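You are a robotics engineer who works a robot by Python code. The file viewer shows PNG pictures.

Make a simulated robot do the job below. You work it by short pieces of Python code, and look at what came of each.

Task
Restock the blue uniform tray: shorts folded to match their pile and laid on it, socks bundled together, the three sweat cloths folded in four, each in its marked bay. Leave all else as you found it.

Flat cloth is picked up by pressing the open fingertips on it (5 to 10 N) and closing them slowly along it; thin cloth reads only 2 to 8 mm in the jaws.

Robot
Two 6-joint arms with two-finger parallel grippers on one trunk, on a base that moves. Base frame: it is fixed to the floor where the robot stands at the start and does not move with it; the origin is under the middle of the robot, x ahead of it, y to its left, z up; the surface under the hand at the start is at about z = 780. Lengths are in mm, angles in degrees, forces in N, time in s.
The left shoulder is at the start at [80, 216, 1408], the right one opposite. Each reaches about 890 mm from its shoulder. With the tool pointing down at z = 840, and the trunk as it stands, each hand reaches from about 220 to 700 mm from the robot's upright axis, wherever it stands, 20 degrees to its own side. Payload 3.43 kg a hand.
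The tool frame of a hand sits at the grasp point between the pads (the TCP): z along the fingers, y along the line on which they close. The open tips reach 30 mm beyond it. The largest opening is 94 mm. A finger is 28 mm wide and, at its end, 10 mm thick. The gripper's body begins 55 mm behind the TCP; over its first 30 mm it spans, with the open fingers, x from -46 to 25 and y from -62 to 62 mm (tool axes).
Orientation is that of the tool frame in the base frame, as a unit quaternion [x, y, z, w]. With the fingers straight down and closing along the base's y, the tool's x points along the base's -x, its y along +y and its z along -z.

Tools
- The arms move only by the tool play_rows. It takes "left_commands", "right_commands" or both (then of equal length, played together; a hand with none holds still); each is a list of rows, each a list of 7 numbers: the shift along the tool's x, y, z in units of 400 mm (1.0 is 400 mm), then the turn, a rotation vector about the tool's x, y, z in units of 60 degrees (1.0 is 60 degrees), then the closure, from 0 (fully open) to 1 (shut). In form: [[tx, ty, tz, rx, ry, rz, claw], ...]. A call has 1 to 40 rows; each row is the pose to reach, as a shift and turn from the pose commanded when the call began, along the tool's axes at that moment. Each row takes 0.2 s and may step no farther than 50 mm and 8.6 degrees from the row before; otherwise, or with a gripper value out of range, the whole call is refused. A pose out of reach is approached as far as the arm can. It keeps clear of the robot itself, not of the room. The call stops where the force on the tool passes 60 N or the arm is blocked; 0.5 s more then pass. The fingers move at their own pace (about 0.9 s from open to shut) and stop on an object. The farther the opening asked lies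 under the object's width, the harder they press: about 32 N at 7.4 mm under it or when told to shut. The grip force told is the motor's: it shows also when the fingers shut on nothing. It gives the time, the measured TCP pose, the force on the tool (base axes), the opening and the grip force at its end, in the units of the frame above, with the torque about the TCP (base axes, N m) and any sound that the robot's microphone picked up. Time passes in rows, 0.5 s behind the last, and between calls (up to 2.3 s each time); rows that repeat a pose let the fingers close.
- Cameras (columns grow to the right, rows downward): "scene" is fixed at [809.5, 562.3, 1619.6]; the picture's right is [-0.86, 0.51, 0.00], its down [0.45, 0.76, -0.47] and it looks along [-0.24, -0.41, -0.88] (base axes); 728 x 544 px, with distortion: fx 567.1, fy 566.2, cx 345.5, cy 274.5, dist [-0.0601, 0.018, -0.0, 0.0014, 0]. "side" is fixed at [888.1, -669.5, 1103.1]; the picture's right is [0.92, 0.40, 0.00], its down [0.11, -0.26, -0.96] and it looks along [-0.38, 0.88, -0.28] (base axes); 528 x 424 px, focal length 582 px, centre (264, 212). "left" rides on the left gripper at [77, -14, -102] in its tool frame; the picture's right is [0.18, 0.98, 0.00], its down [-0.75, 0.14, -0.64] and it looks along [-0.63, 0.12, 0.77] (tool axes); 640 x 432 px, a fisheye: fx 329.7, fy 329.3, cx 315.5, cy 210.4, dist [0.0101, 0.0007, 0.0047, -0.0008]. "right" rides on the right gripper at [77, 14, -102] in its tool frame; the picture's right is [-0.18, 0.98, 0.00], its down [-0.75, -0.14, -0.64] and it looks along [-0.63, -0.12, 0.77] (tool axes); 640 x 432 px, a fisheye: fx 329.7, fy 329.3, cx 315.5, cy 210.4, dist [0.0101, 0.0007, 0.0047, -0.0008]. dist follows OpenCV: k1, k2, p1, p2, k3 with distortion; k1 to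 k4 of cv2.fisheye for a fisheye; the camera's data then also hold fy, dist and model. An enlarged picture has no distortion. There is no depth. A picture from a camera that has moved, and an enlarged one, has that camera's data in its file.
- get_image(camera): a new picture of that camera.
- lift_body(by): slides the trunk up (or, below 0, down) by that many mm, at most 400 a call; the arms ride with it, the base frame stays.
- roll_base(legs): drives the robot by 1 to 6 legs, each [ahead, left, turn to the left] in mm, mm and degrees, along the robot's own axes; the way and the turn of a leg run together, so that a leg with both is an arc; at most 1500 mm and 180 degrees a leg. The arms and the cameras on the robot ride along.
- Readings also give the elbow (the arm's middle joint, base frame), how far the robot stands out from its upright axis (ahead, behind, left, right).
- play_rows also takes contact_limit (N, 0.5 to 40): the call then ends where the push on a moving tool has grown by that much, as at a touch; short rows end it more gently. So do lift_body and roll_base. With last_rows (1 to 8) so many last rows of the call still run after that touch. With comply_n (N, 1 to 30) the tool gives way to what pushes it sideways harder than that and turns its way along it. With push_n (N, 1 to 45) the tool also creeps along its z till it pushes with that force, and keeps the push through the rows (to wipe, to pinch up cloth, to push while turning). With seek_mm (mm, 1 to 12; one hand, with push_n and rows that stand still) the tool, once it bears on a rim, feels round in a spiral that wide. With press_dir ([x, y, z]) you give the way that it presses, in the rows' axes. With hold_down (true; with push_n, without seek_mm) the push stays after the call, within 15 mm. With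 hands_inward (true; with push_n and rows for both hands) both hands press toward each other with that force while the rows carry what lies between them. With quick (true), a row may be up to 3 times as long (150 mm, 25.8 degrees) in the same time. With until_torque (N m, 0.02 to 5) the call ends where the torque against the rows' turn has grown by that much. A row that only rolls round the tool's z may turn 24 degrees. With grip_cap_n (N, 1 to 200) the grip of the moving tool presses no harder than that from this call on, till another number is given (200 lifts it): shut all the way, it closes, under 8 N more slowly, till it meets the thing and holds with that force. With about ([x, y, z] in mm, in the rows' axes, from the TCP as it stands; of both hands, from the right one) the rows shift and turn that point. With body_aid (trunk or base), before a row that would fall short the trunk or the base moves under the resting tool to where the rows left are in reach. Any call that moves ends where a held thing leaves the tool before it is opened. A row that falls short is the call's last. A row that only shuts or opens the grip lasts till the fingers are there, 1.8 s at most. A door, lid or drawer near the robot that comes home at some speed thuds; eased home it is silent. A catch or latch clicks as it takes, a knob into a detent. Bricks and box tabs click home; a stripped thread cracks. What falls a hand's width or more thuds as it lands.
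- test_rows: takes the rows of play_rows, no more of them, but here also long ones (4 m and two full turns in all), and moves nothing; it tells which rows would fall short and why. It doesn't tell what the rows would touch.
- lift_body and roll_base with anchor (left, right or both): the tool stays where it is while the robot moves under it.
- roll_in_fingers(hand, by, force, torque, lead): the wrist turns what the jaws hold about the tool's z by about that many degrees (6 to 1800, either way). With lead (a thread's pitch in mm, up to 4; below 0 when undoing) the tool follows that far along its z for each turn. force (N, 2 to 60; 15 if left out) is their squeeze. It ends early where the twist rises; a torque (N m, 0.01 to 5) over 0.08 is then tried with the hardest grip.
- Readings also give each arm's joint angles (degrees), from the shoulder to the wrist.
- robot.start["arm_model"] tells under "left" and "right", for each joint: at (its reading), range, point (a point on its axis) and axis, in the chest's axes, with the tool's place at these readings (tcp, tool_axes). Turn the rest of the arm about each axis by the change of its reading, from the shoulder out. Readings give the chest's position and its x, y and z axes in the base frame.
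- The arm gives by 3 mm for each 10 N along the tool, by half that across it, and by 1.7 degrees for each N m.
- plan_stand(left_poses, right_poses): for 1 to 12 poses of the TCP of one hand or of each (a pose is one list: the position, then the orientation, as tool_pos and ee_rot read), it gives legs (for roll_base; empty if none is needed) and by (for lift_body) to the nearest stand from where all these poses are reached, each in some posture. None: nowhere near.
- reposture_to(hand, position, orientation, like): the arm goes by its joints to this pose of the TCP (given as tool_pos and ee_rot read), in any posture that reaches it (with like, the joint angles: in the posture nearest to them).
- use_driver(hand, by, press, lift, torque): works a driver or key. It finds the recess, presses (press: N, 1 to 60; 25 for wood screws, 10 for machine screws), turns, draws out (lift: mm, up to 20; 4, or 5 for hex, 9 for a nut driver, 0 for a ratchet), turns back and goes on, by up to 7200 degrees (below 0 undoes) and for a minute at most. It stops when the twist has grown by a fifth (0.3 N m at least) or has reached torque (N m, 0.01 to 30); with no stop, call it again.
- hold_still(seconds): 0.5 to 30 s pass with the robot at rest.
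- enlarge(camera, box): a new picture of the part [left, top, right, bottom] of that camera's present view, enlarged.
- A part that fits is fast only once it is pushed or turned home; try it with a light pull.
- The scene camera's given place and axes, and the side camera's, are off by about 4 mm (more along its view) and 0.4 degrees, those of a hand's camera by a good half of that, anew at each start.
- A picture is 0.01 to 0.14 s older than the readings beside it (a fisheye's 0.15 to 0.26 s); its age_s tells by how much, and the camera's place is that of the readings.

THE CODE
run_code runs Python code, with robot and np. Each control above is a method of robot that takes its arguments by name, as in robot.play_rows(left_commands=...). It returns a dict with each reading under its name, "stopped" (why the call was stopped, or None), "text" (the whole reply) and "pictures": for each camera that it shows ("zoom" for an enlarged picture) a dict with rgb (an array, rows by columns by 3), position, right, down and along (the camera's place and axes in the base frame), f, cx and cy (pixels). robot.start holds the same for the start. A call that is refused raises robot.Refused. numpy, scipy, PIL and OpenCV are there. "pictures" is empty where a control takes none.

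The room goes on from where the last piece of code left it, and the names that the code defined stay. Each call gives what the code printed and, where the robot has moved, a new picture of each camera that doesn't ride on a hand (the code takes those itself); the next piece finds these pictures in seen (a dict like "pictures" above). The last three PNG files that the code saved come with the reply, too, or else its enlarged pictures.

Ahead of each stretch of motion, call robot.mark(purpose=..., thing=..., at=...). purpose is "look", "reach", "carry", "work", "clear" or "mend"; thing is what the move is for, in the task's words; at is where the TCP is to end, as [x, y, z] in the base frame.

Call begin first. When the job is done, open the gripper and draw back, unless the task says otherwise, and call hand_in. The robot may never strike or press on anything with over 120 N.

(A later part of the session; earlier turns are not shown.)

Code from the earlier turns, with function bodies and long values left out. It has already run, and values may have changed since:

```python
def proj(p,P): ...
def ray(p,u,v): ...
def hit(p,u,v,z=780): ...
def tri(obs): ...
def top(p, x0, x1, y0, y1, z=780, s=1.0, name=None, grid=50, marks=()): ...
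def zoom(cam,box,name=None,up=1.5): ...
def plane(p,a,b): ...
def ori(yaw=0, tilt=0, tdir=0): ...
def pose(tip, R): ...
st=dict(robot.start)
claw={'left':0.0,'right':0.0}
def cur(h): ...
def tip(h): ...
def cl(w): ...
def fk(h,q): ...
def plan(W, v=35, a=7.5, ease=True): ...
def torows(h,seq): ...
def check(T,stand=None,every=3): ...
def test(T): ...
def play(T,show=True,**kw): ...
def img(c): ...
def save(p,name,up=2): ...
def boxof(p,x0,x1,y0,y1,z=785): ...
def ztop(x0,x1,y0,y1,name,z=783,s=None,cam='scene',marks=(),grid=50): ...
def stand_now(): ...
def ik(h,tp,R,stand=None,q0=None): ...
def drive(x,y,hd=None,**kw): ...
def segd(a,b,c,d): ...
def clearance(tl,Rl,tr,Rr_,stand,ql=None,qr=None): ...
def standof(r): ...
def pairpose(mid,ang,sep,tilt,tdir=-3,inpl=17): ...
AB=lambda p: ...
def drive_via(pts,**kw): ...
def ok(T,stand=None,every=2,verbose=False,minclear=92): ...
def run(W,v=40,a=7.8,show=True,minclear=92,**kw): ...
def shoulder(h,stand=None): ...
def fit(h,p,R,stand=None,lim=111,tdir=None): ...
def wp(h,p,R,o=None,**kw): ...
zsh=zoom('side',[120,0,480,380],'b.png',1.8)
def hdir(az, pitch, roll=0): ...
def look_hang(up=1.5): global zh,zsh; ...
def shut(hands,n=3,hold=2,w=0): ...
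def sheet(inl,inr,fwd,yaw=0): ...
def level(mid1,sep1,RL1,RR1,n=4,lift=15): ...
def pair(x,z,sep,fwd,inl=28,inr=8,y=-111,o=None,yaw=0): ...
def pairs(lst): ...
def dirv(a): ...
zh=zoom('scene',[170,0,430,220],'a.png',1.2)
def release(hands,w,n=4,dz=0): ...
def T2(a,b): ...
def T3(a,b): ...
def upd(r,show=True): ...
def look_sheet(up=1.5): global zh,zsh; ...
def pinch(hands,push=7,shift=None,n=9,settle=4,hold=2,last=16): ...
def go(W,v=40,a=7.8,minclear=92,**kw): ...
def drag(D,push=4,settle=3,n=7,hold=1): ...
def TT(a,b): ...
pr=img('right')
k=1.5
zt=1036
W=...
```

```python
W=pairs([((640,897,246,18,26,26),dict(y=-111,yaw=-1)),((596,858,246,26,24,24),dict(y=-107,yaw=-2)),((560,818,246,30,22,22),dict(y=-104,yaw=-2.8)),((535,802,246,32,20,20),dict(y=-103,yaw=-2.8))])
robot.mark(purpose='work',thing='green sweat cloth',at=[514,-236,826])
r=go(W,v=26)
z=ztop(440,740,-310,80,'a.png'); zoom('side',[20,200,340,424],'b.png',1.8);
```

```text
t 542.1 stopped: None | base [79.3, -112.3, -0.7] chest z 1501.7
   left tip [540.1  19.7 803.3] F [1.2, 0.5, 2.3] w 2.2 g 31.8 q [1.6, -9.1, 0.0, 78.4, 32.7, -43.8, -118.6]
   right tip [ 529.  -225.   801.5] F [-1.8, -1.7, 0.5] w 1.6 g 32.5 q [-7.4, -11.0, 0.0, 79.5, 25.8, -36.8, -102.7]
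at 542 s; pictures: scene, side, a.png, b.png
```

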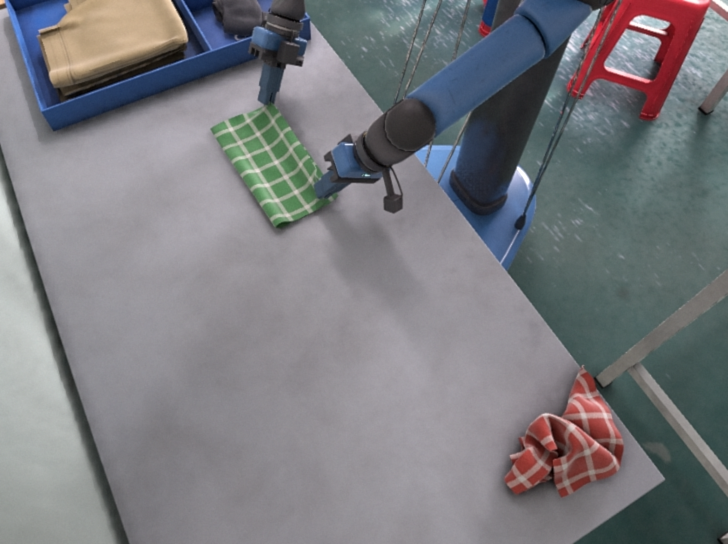

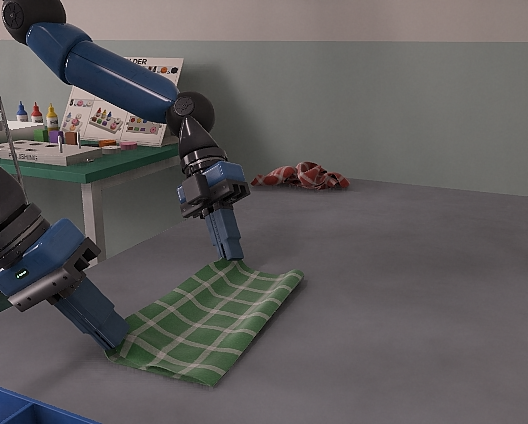

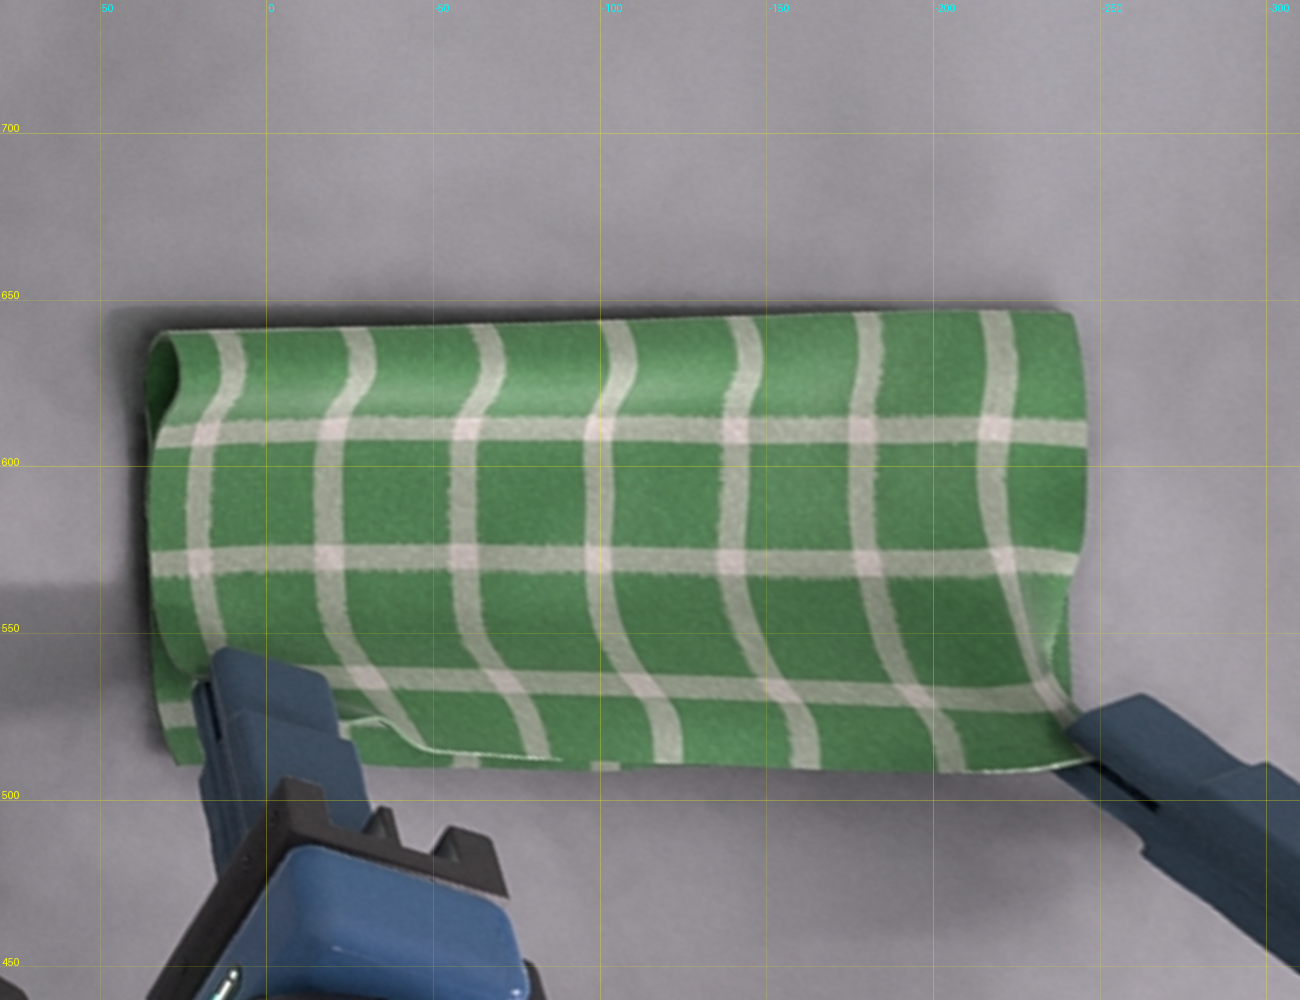

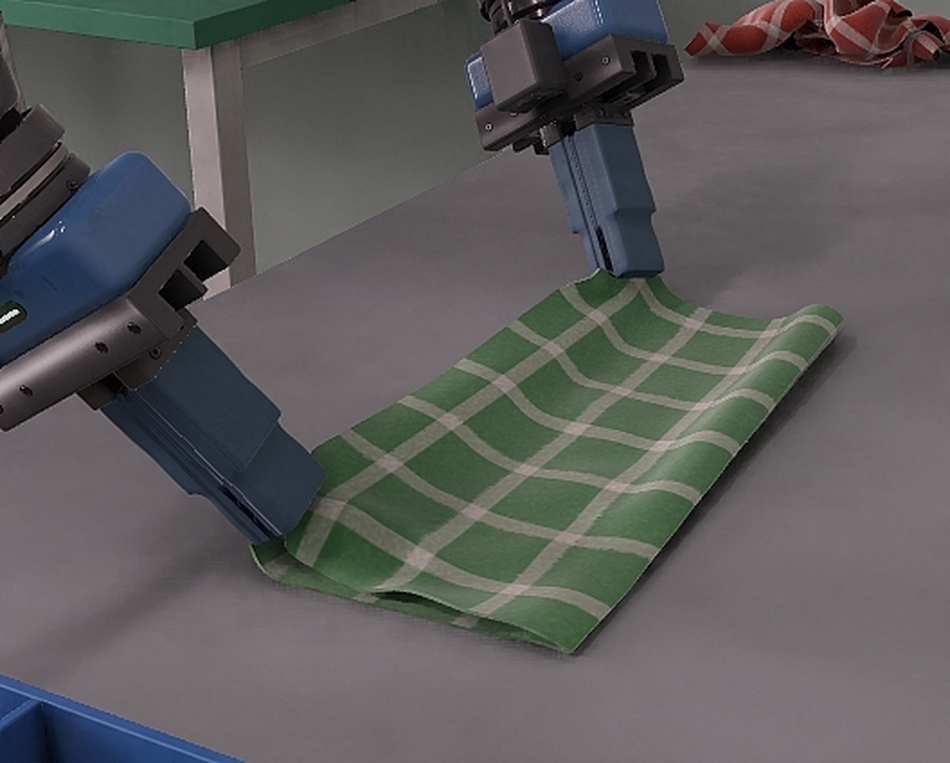

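```python
robot.mark(purpose='clear',thing='green sweat cloth',at=[578,-100,864])
r=release(['left','right'],22,3,1.5)
RL_,RR_=cur('left')[1],cur('right')[1]
W={'left':[((519,21,820),RL_,30),((500,32,870),RL_,42),wp('left',(490,130,945),ori(-55,25,0),42),wp('left',(470,290,1010),ori(-10,20,25),42)],
   'right':[((508,-225,818),RR_,30),((492,-226,868),RR_,45),((535,-170,905),ori(42,14,0),72),((578,-100,915),ori(0),92)]}
r=go(W,v=42,show=False)
r=robot.lift_body(by=-81); upd(r)
z=ztop(460,700,-290,70,'a.png'); zoom('side',[20,200,340,424],'b.png',1.8)
pr=img('right'); top(pr,460,700,-290,70,z=785,s=3.4,name='c.png',grid=50)
```

```text
t 548.4 stopped: None | base [79.4, -112.3, -0.7] chest z 1420.6
   left tip [468.6 289.3 929.4] F [2.4, 1.5, 0.8] w 42.2 g 0.0 q [34.3, -10.4, 0.0, 123.9, 2.9, -93.6, -42.8]
   right tip [577.7 -99.8 833.5] F [0.1, -0.5, 0.5] w 91.4 g 0.1 q [-29.7, 20.0, 0.0, 72.4, -0.3, -92.6, 28.7]
at 548 s; pictures: scene, side, a.png, b.png, c.png
```

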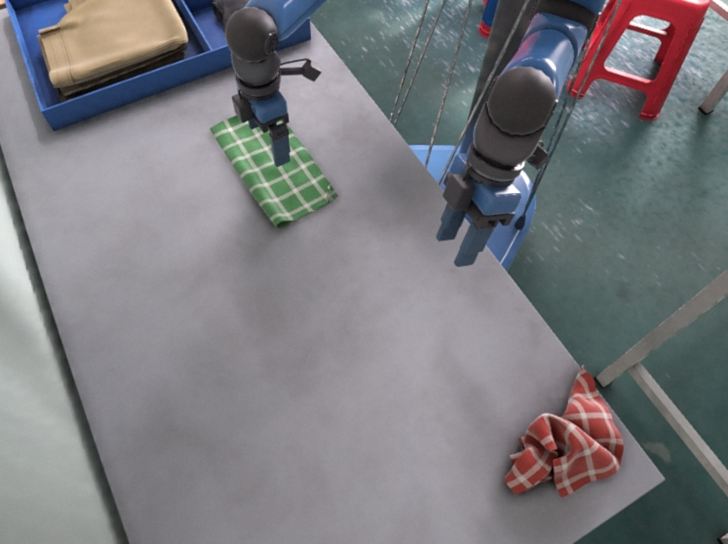

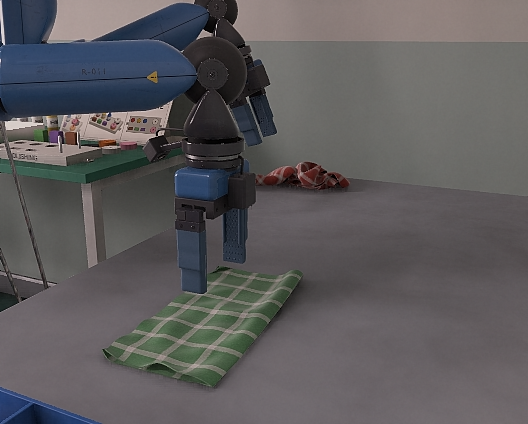

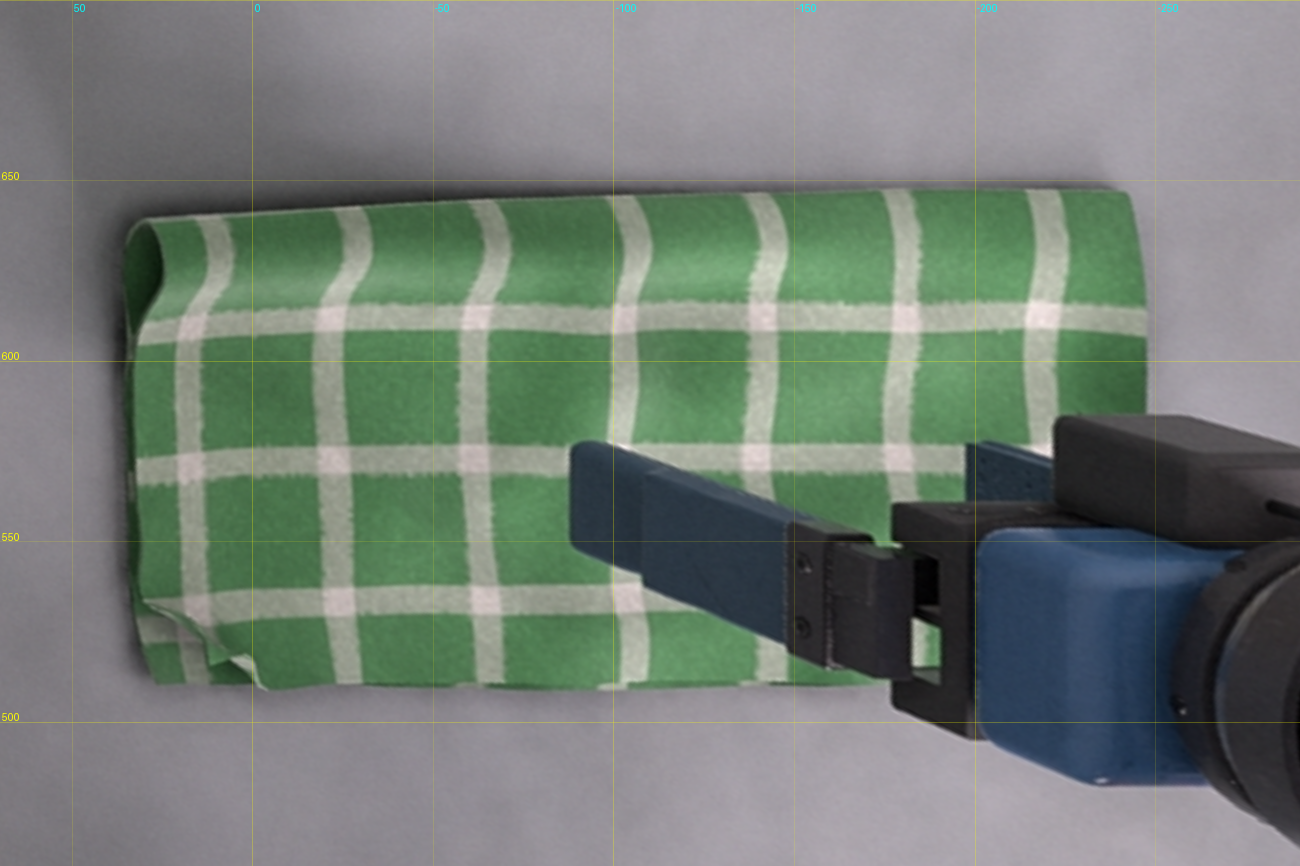

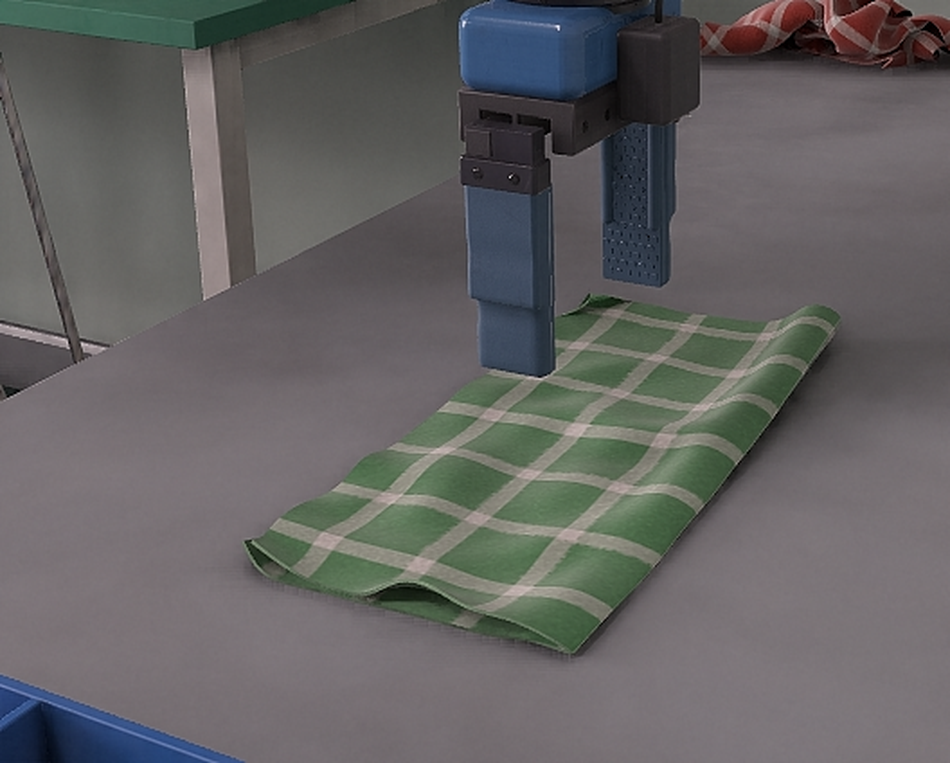

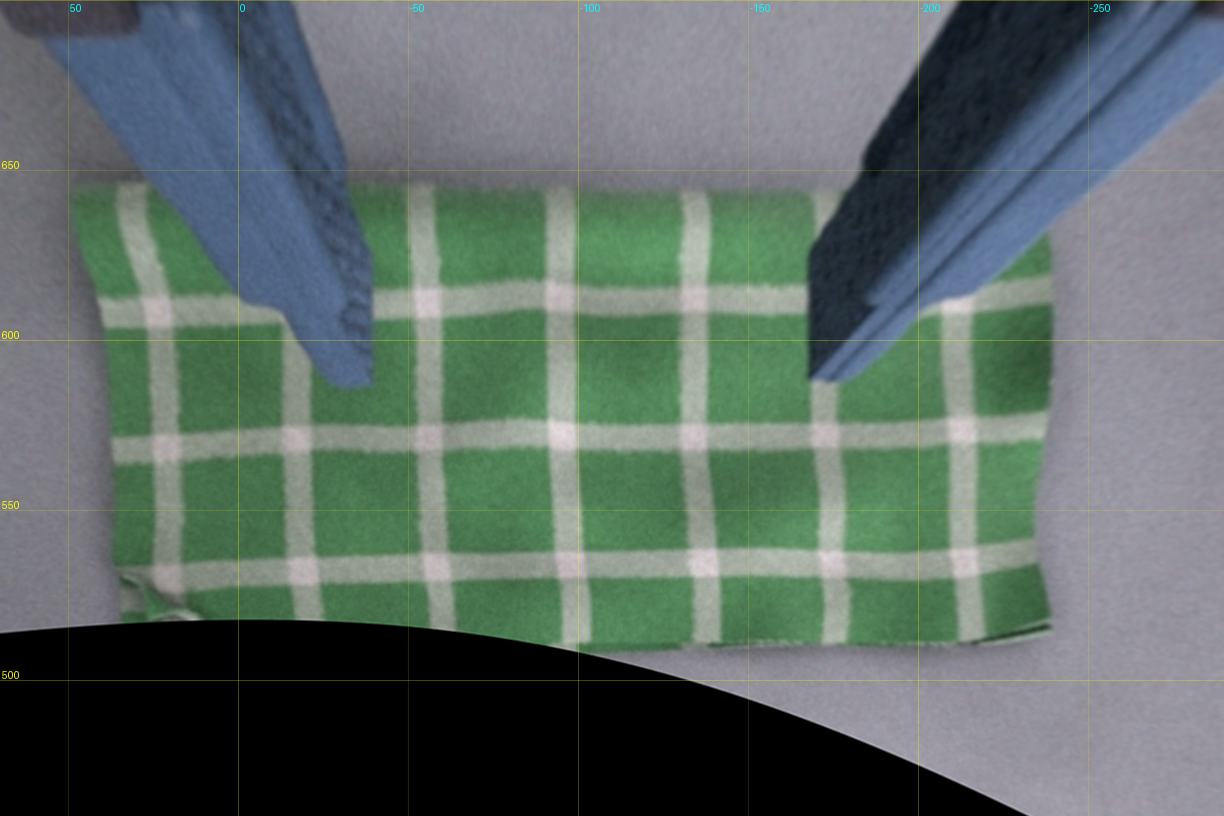

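```python
robot.mark(purpose='reach',thing='green sweat cloth',at=[577,-96,812])
r=go({'right':[((577,-96.5,786),ori(1),92)]},v=20,show=False)
def gather(h,w1,w2,push=8,n=5):
    p,R=cur(h); c0=claw[h]
    r=play({h:[(p,R,c0)]*3+[(p,R,c0+(cl(w1)-c0)*(i+1)/n) for i in range(n)]+[(p,R,cl(w1))]},push_n=push,show=False)
    q,_=cur(h); print('gathered',st[h+'_width'],tip(h))
    up=q+[0,0,8]
    return play({h:[(up,R,cl(w1)),(up,R,cl((w1+w2)/2)),(up,R,cl(w2)),(up,R,cl(w2)),(q+[0,0,5.5],R,cl(w2))]})
r=gather('right',56,78)
zoom('side',[20,200,340,424],'b.png',1.8); zoom('right',[190,0,430,190],'c.png',1.3);
```

```text
gathered 54.4 [577.8 -95.3 782. ]
t 554.3 stopped: None | base [79.3, -112.3, -0.7] chest z 1420.6
   left tip [468.8 290.1 928.7] F [0.9, 0.2, 1.8] w 42.2 g 0.0 q [34.5, -10.3, 0.0, 123.7, 3.0, -93.5, -42.9]
   right tip [576.7 -96.2 783.4] F [-0.3, 0.9, -0.5] w 78.4 g 0.0 q [-29.9, 21.7, 0.0, 60.6, 0.1, -82.6, 28.1]
at 554 s; pictures: scene, side, b.png, c.png
```

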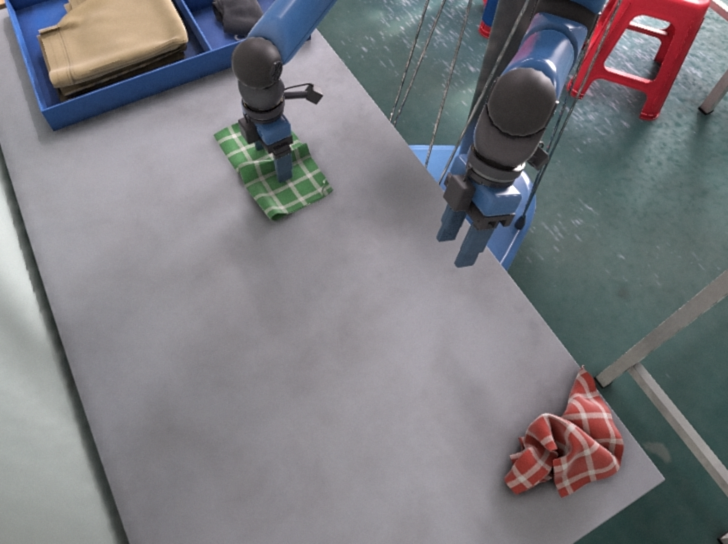

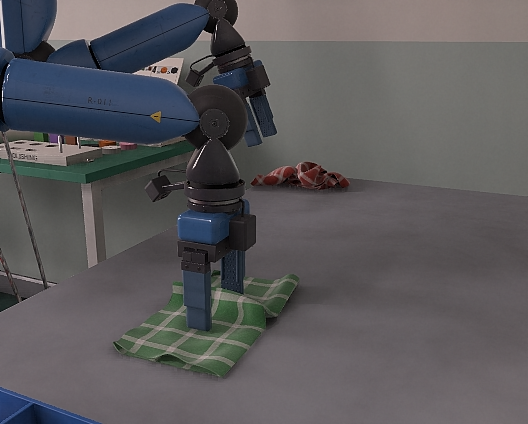

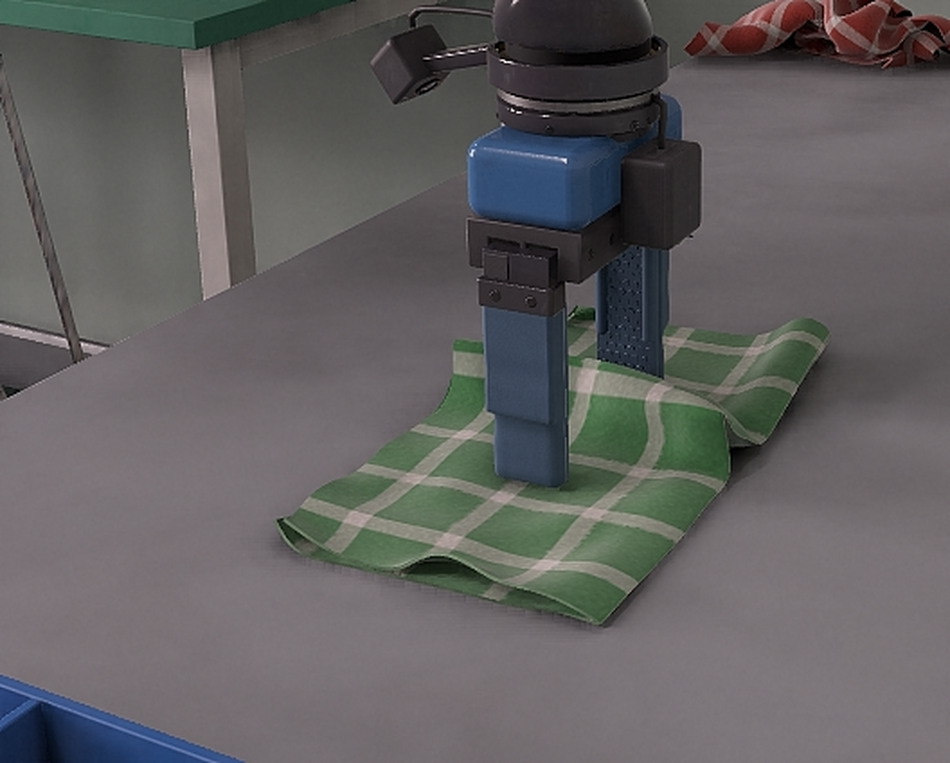

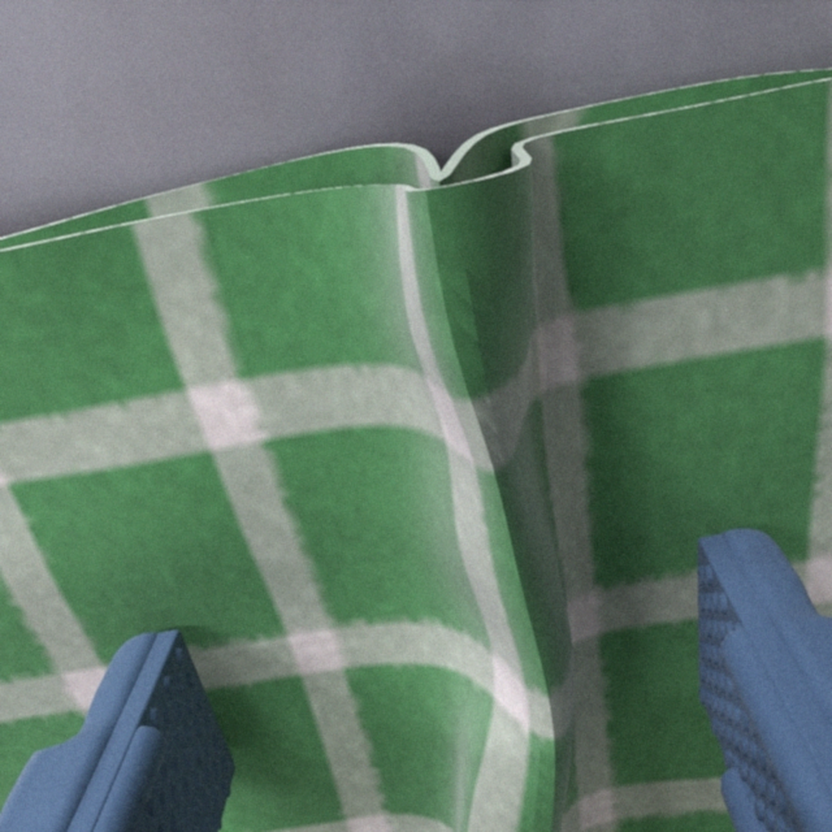

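```python
r=pinch(['right'],8,None,n=9,settle=2,hold=3,last=22)
zoom('side',[20,200,340,424],'b.png',1.8); zoom('right',[190,0,430,190],'c.png',1.3); z=ztop(460,700,-290,70,'a.png')
```

```text
t 564.3 stopped: None | base [79.3, -112.3, -0.7] chest z 1420.6
   left tip [467.9 290.1 929. ] F [1.3, -0.3, 1.9] w 42.2 g 0.0 q [34.5, -10.3, 0.0, 123.7, 3.0, -93.5, -42.9]
   right tip [577.6 -95.2 782.2] F [-0.9, 0.6, 8.3] w 8.0 g 15.0 q [-29.9, 22.0, 0.0, 59.9, 0.2, -81.9, 28.3]
at 564 s; pictures: scene, side, b.png, c.png, a.png
```

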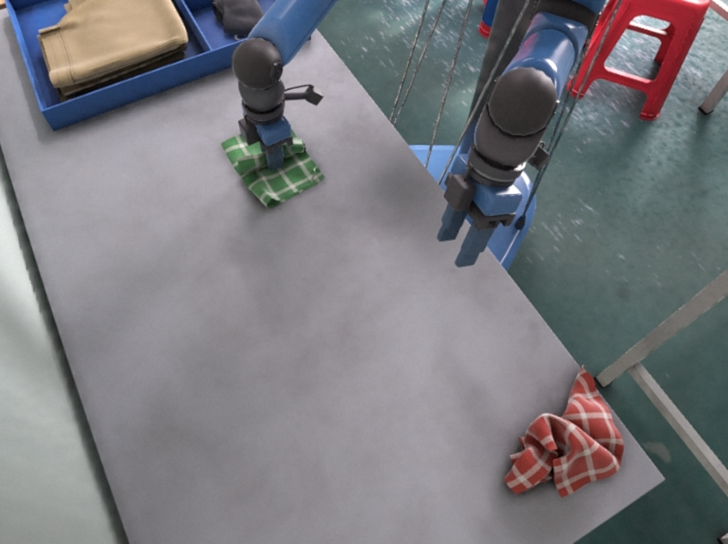

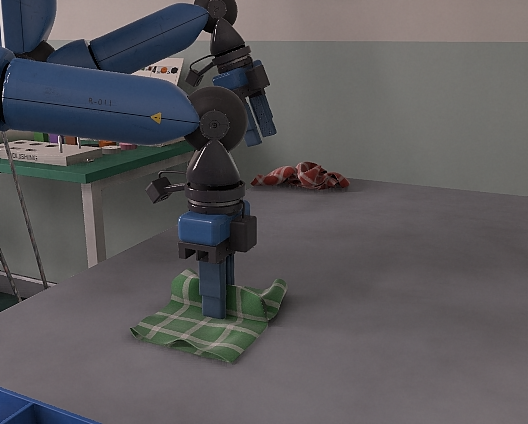

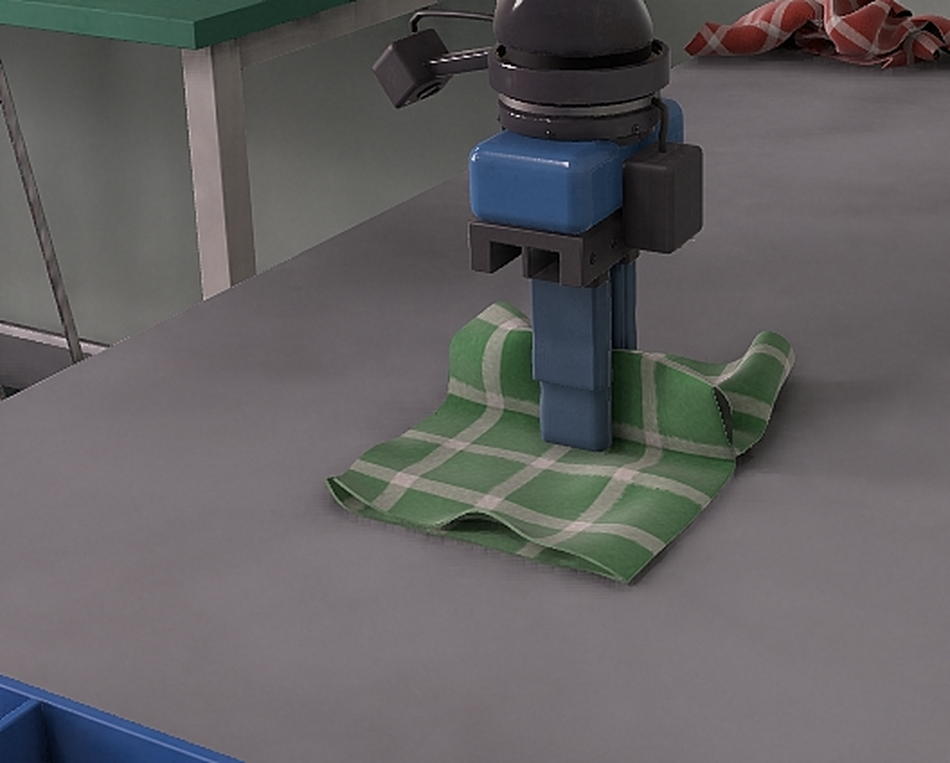

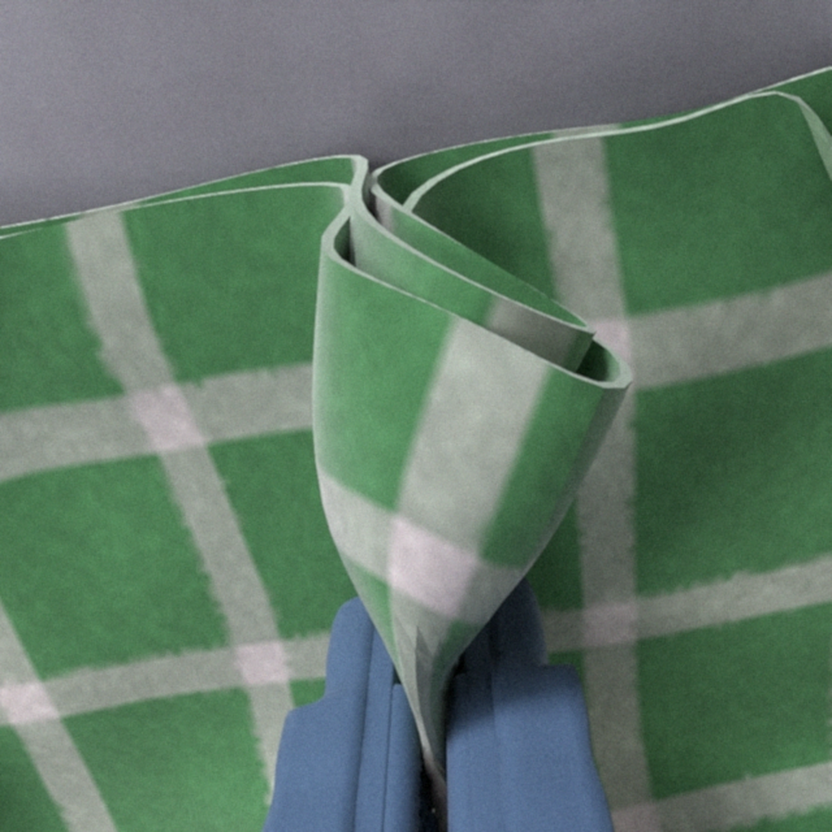

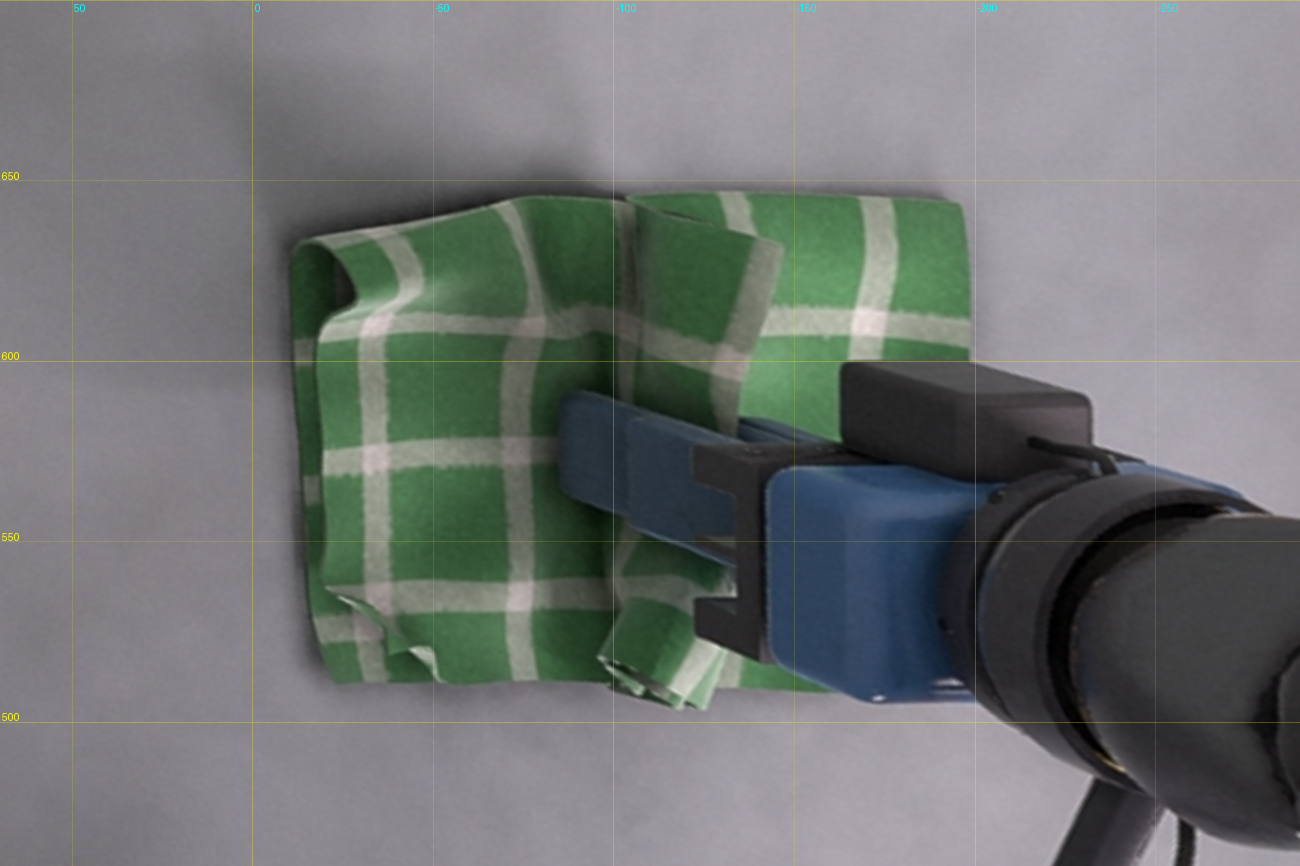

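```python
def regrip(h):
    w=st[h+'_width']
    r=robot.play_rows(**{h+'_commands':[[0,0,0,0,0,0,cl(max(7,w+1))]]+[[0,0,0,0,0,0,1.0]]*3}); claw[h]=1.0; upd(r); return r
r=regrip('right')
zoom('right',[190,0,430,190],'c.png',1.3);
```

```text
t 566.4 stopped: None | base [79.3, -112.3, -0.7] chest z 1420.6
   left tip [468.5 290.1 928.8] F [0.0, -0.5, 0.3] w 42.2 g 0.1 q [34.5, -10.3, 0.0, 123.7, 3.0, -93.5, -42.9]
   right tip [578.  -94.9 782.7] F [0.1, 0.2, 1.1] w 7.8 g 20.0 q [-30.0, 22.1, 0.0, 59.9, 0.1, -82.2, 28.4]
at 566 s; pictures: scene, side, c.png
```

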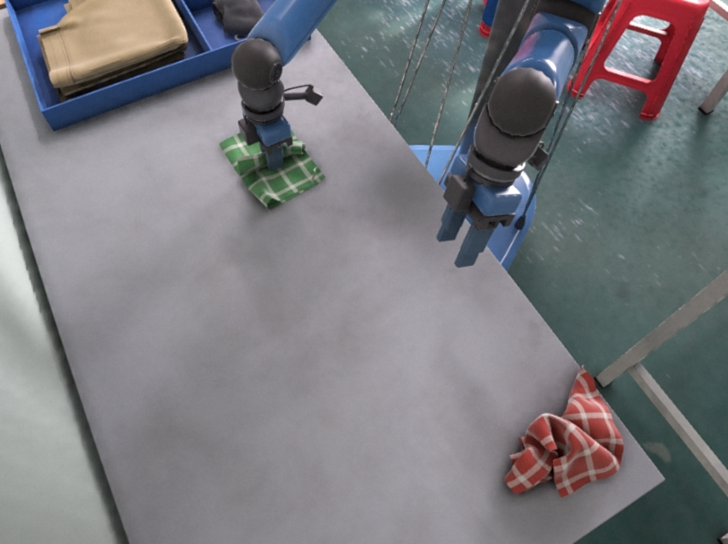

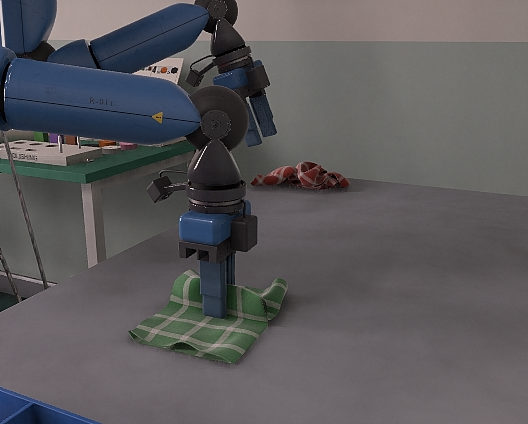

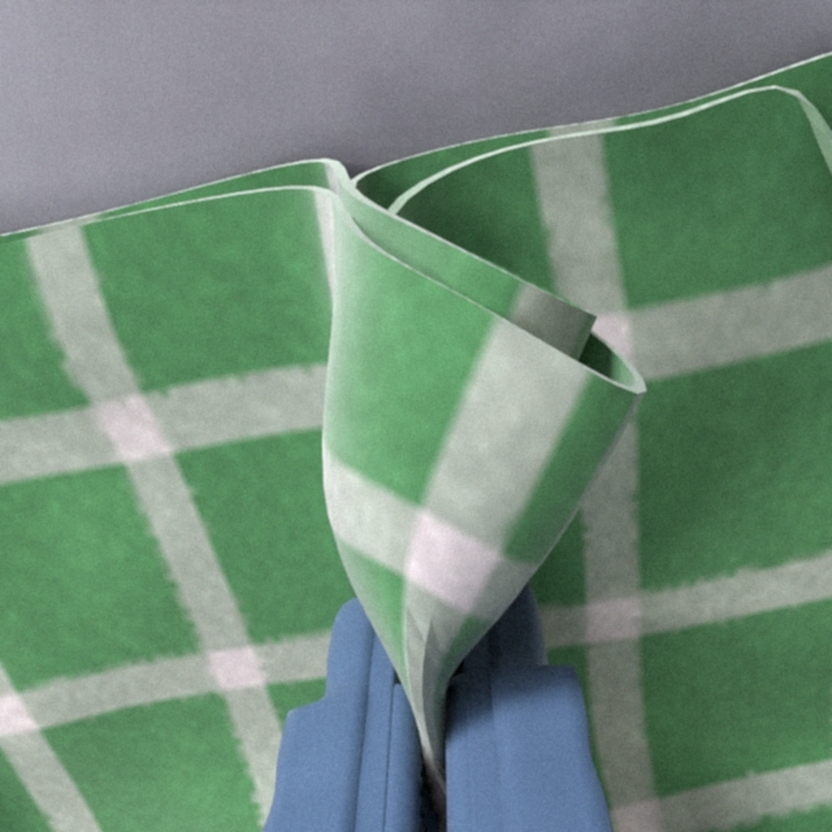

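```python
robot.mark(purpose='carry',thing='green sweat cloth',at=[540,-190,968])
r=go({'right':[((577,-96,825),ori(1),None),((574,-102,878),ori(1),None),wp('right',(540,-190,938),ori(0,8,0))]},v=17)
zoom('side',[20,120,340,424],'b.png',1.8); zoom('scene',[190,20,380,200],'c.png',1.3); zoom('right',[190,0,430,190],'a.png',1.2);
```

```text
t 569.6 stopped: None | base [79.3, -112.3, -0.7] chest z 1420.6
   left tip [468.8 290.2 928.6] F [0.1, -0.5, 0.3] w 42.2 g 0.0 q [34.5, -10.3, 0.0, 123.7, 3.0, -93.5, -42.9]
   right tip [ 538.8 -190.9  934.2] F [-0.6, 0.2, 0.2] w 7.8 g 20.0 q [-22.4, 5.3, 0.0, 110.3, -2.9, -108.2, 20.3]
at 571 s; pictures: scene, side, b.png, c.png, a.png
```

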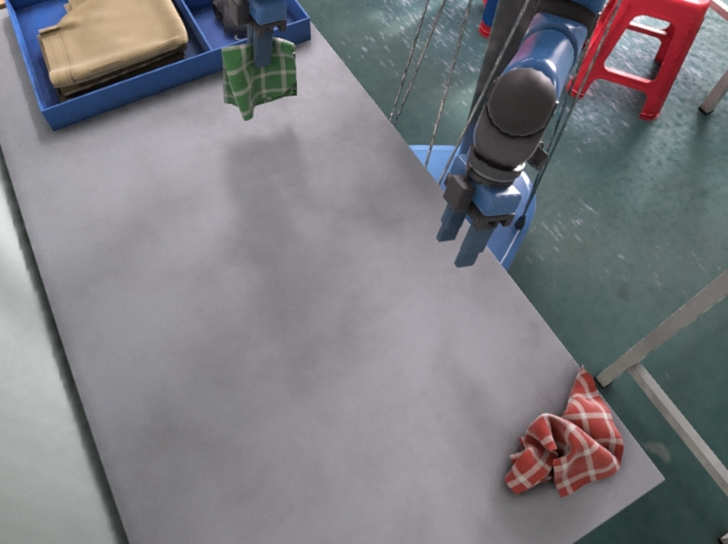

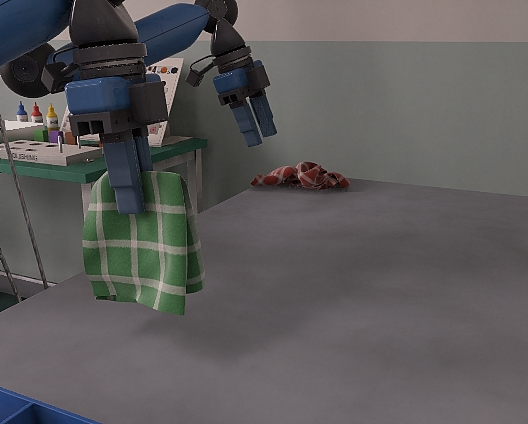

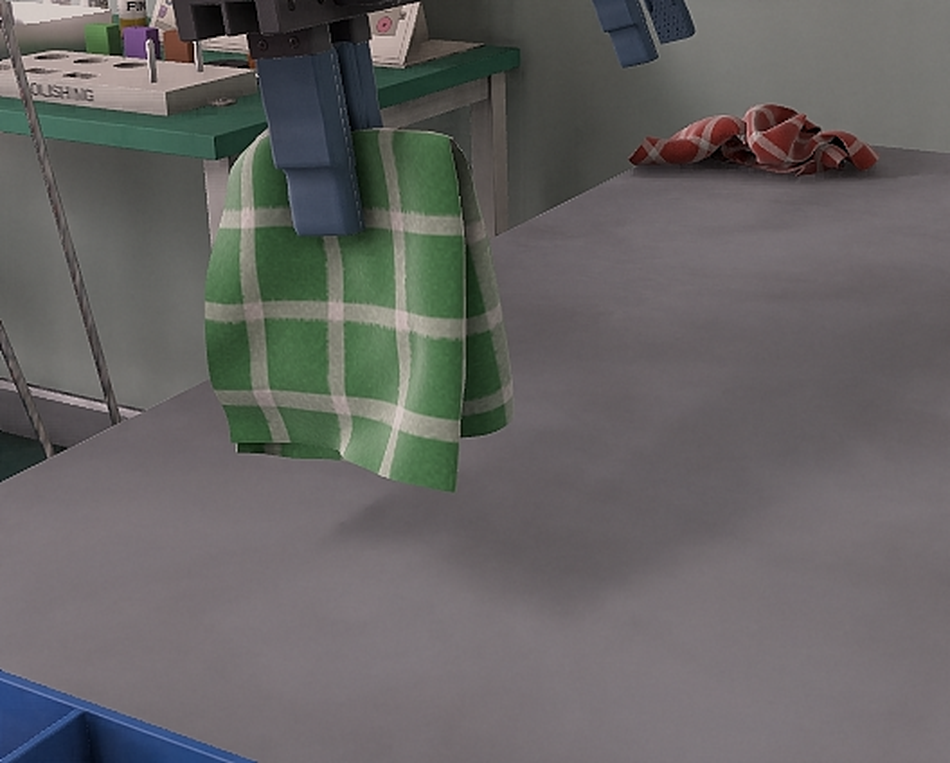

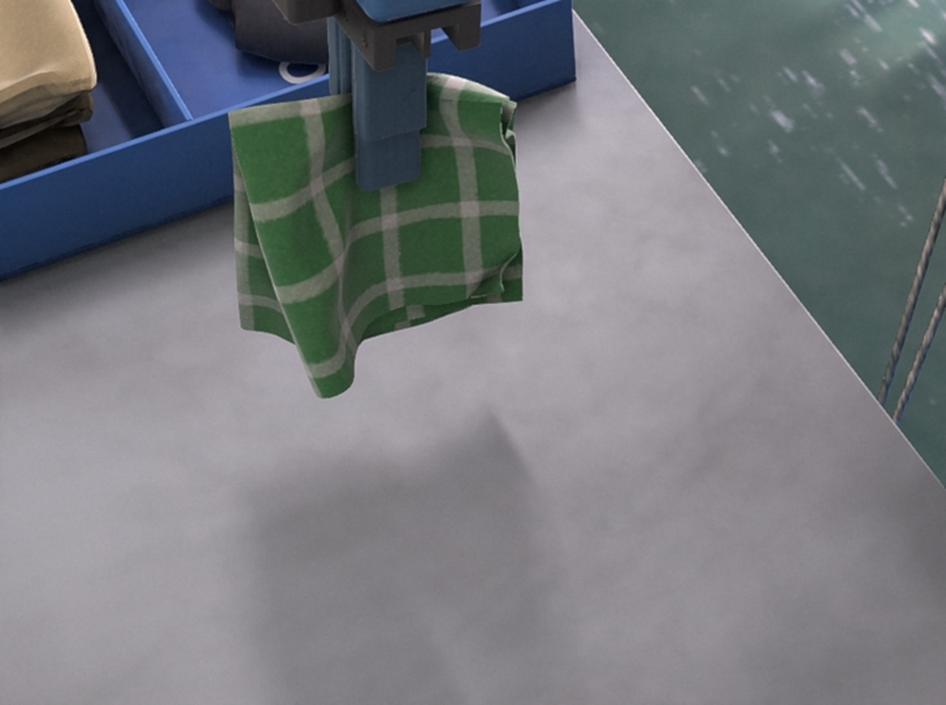

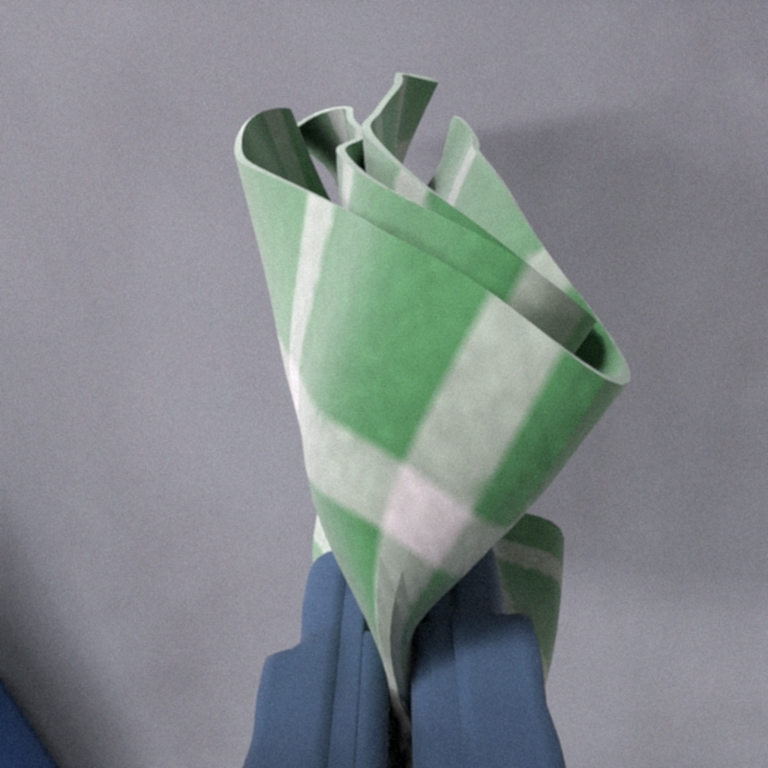

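```python
robot.mark(purpose='carry',thing='green sweat cloth',at=[443,-728,842])
P=[((492,-360,955),ori(-2,14,-3)),((455,-520,950),ori(-3,15,-3)),((450,-585,932),ori(-3,13,0)),((448,-628,903),ori(-3,13,25)),((446,-674,860),ori(-3,16,60)),((444,-703,828),ori(-3,23,80)),((443,-713,815),ori(-3,28,87))]
W={'right':[wp('right',p,R,lim=112) for p,R in P]}
for w in W['right']: print(w[0],w[1].apply([0,0,1]).round(2),ik('right',w[0],w[1])[0].round(0))
T=plan(W,23,7.8); print(len(T['right']))
r=go(W,v=23)
pr=img('right'); save(pr,'a.png',1.5); zg=zoom('right',[230,0,580,260],'b.png',1.5)
```

```text
(492, -360, 955) [ 0.2 -0.  -1. ] [   5.   -9.    0.  129.    1. -106.   -3.]
(455, -520, 950) [ 0.3 -0.  -1. ] [  38.   -5.    0.  124.    9. -106.  -32.]
(450, -585, 932) [ 0.2  0.  -1. ] [  47.    1.    0.  114.   10. -106.  -41.]
(448, -628, 903) [ 0.2  0.1 -1. ] [  53.    8.    0.  100.   13. -105.  -46.]
(446, -674, 860) [ 0.1  0.2 -1. ] [  57.   19.    0.   77.   15. -103.  -52.]
(444, -703, 828) [ 0.1  0.4 -0.9] [ 59.  33.   0.  47.  15. -97. -57.]
(443, -713, 815) [ 0.1  0.4 -0.9] [ 60.  41.   0.  30.  15. -91. -61.]
28
t 576.5 stopped: None | base [79.3, -112.3, -0.7] chest z 1420.6
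   left tip [468.8 289.5 928.8] F [0.0, 0.3, 0.6] w 42.2 g 0.1 q [34.5, -10.3, 0.0, 123.7, 3.0, -93.5, -43.0]
   right tip [ 441.4 -714.2  814.9] F [-2.2, -1.6, 0.6] w 7.6 g 20.1 q [60.6, 40.0, 0.0, 31.0, 15.1, -91.2, -61.0]
at 577 s; pictures: scene, side, a.png, b.png
```

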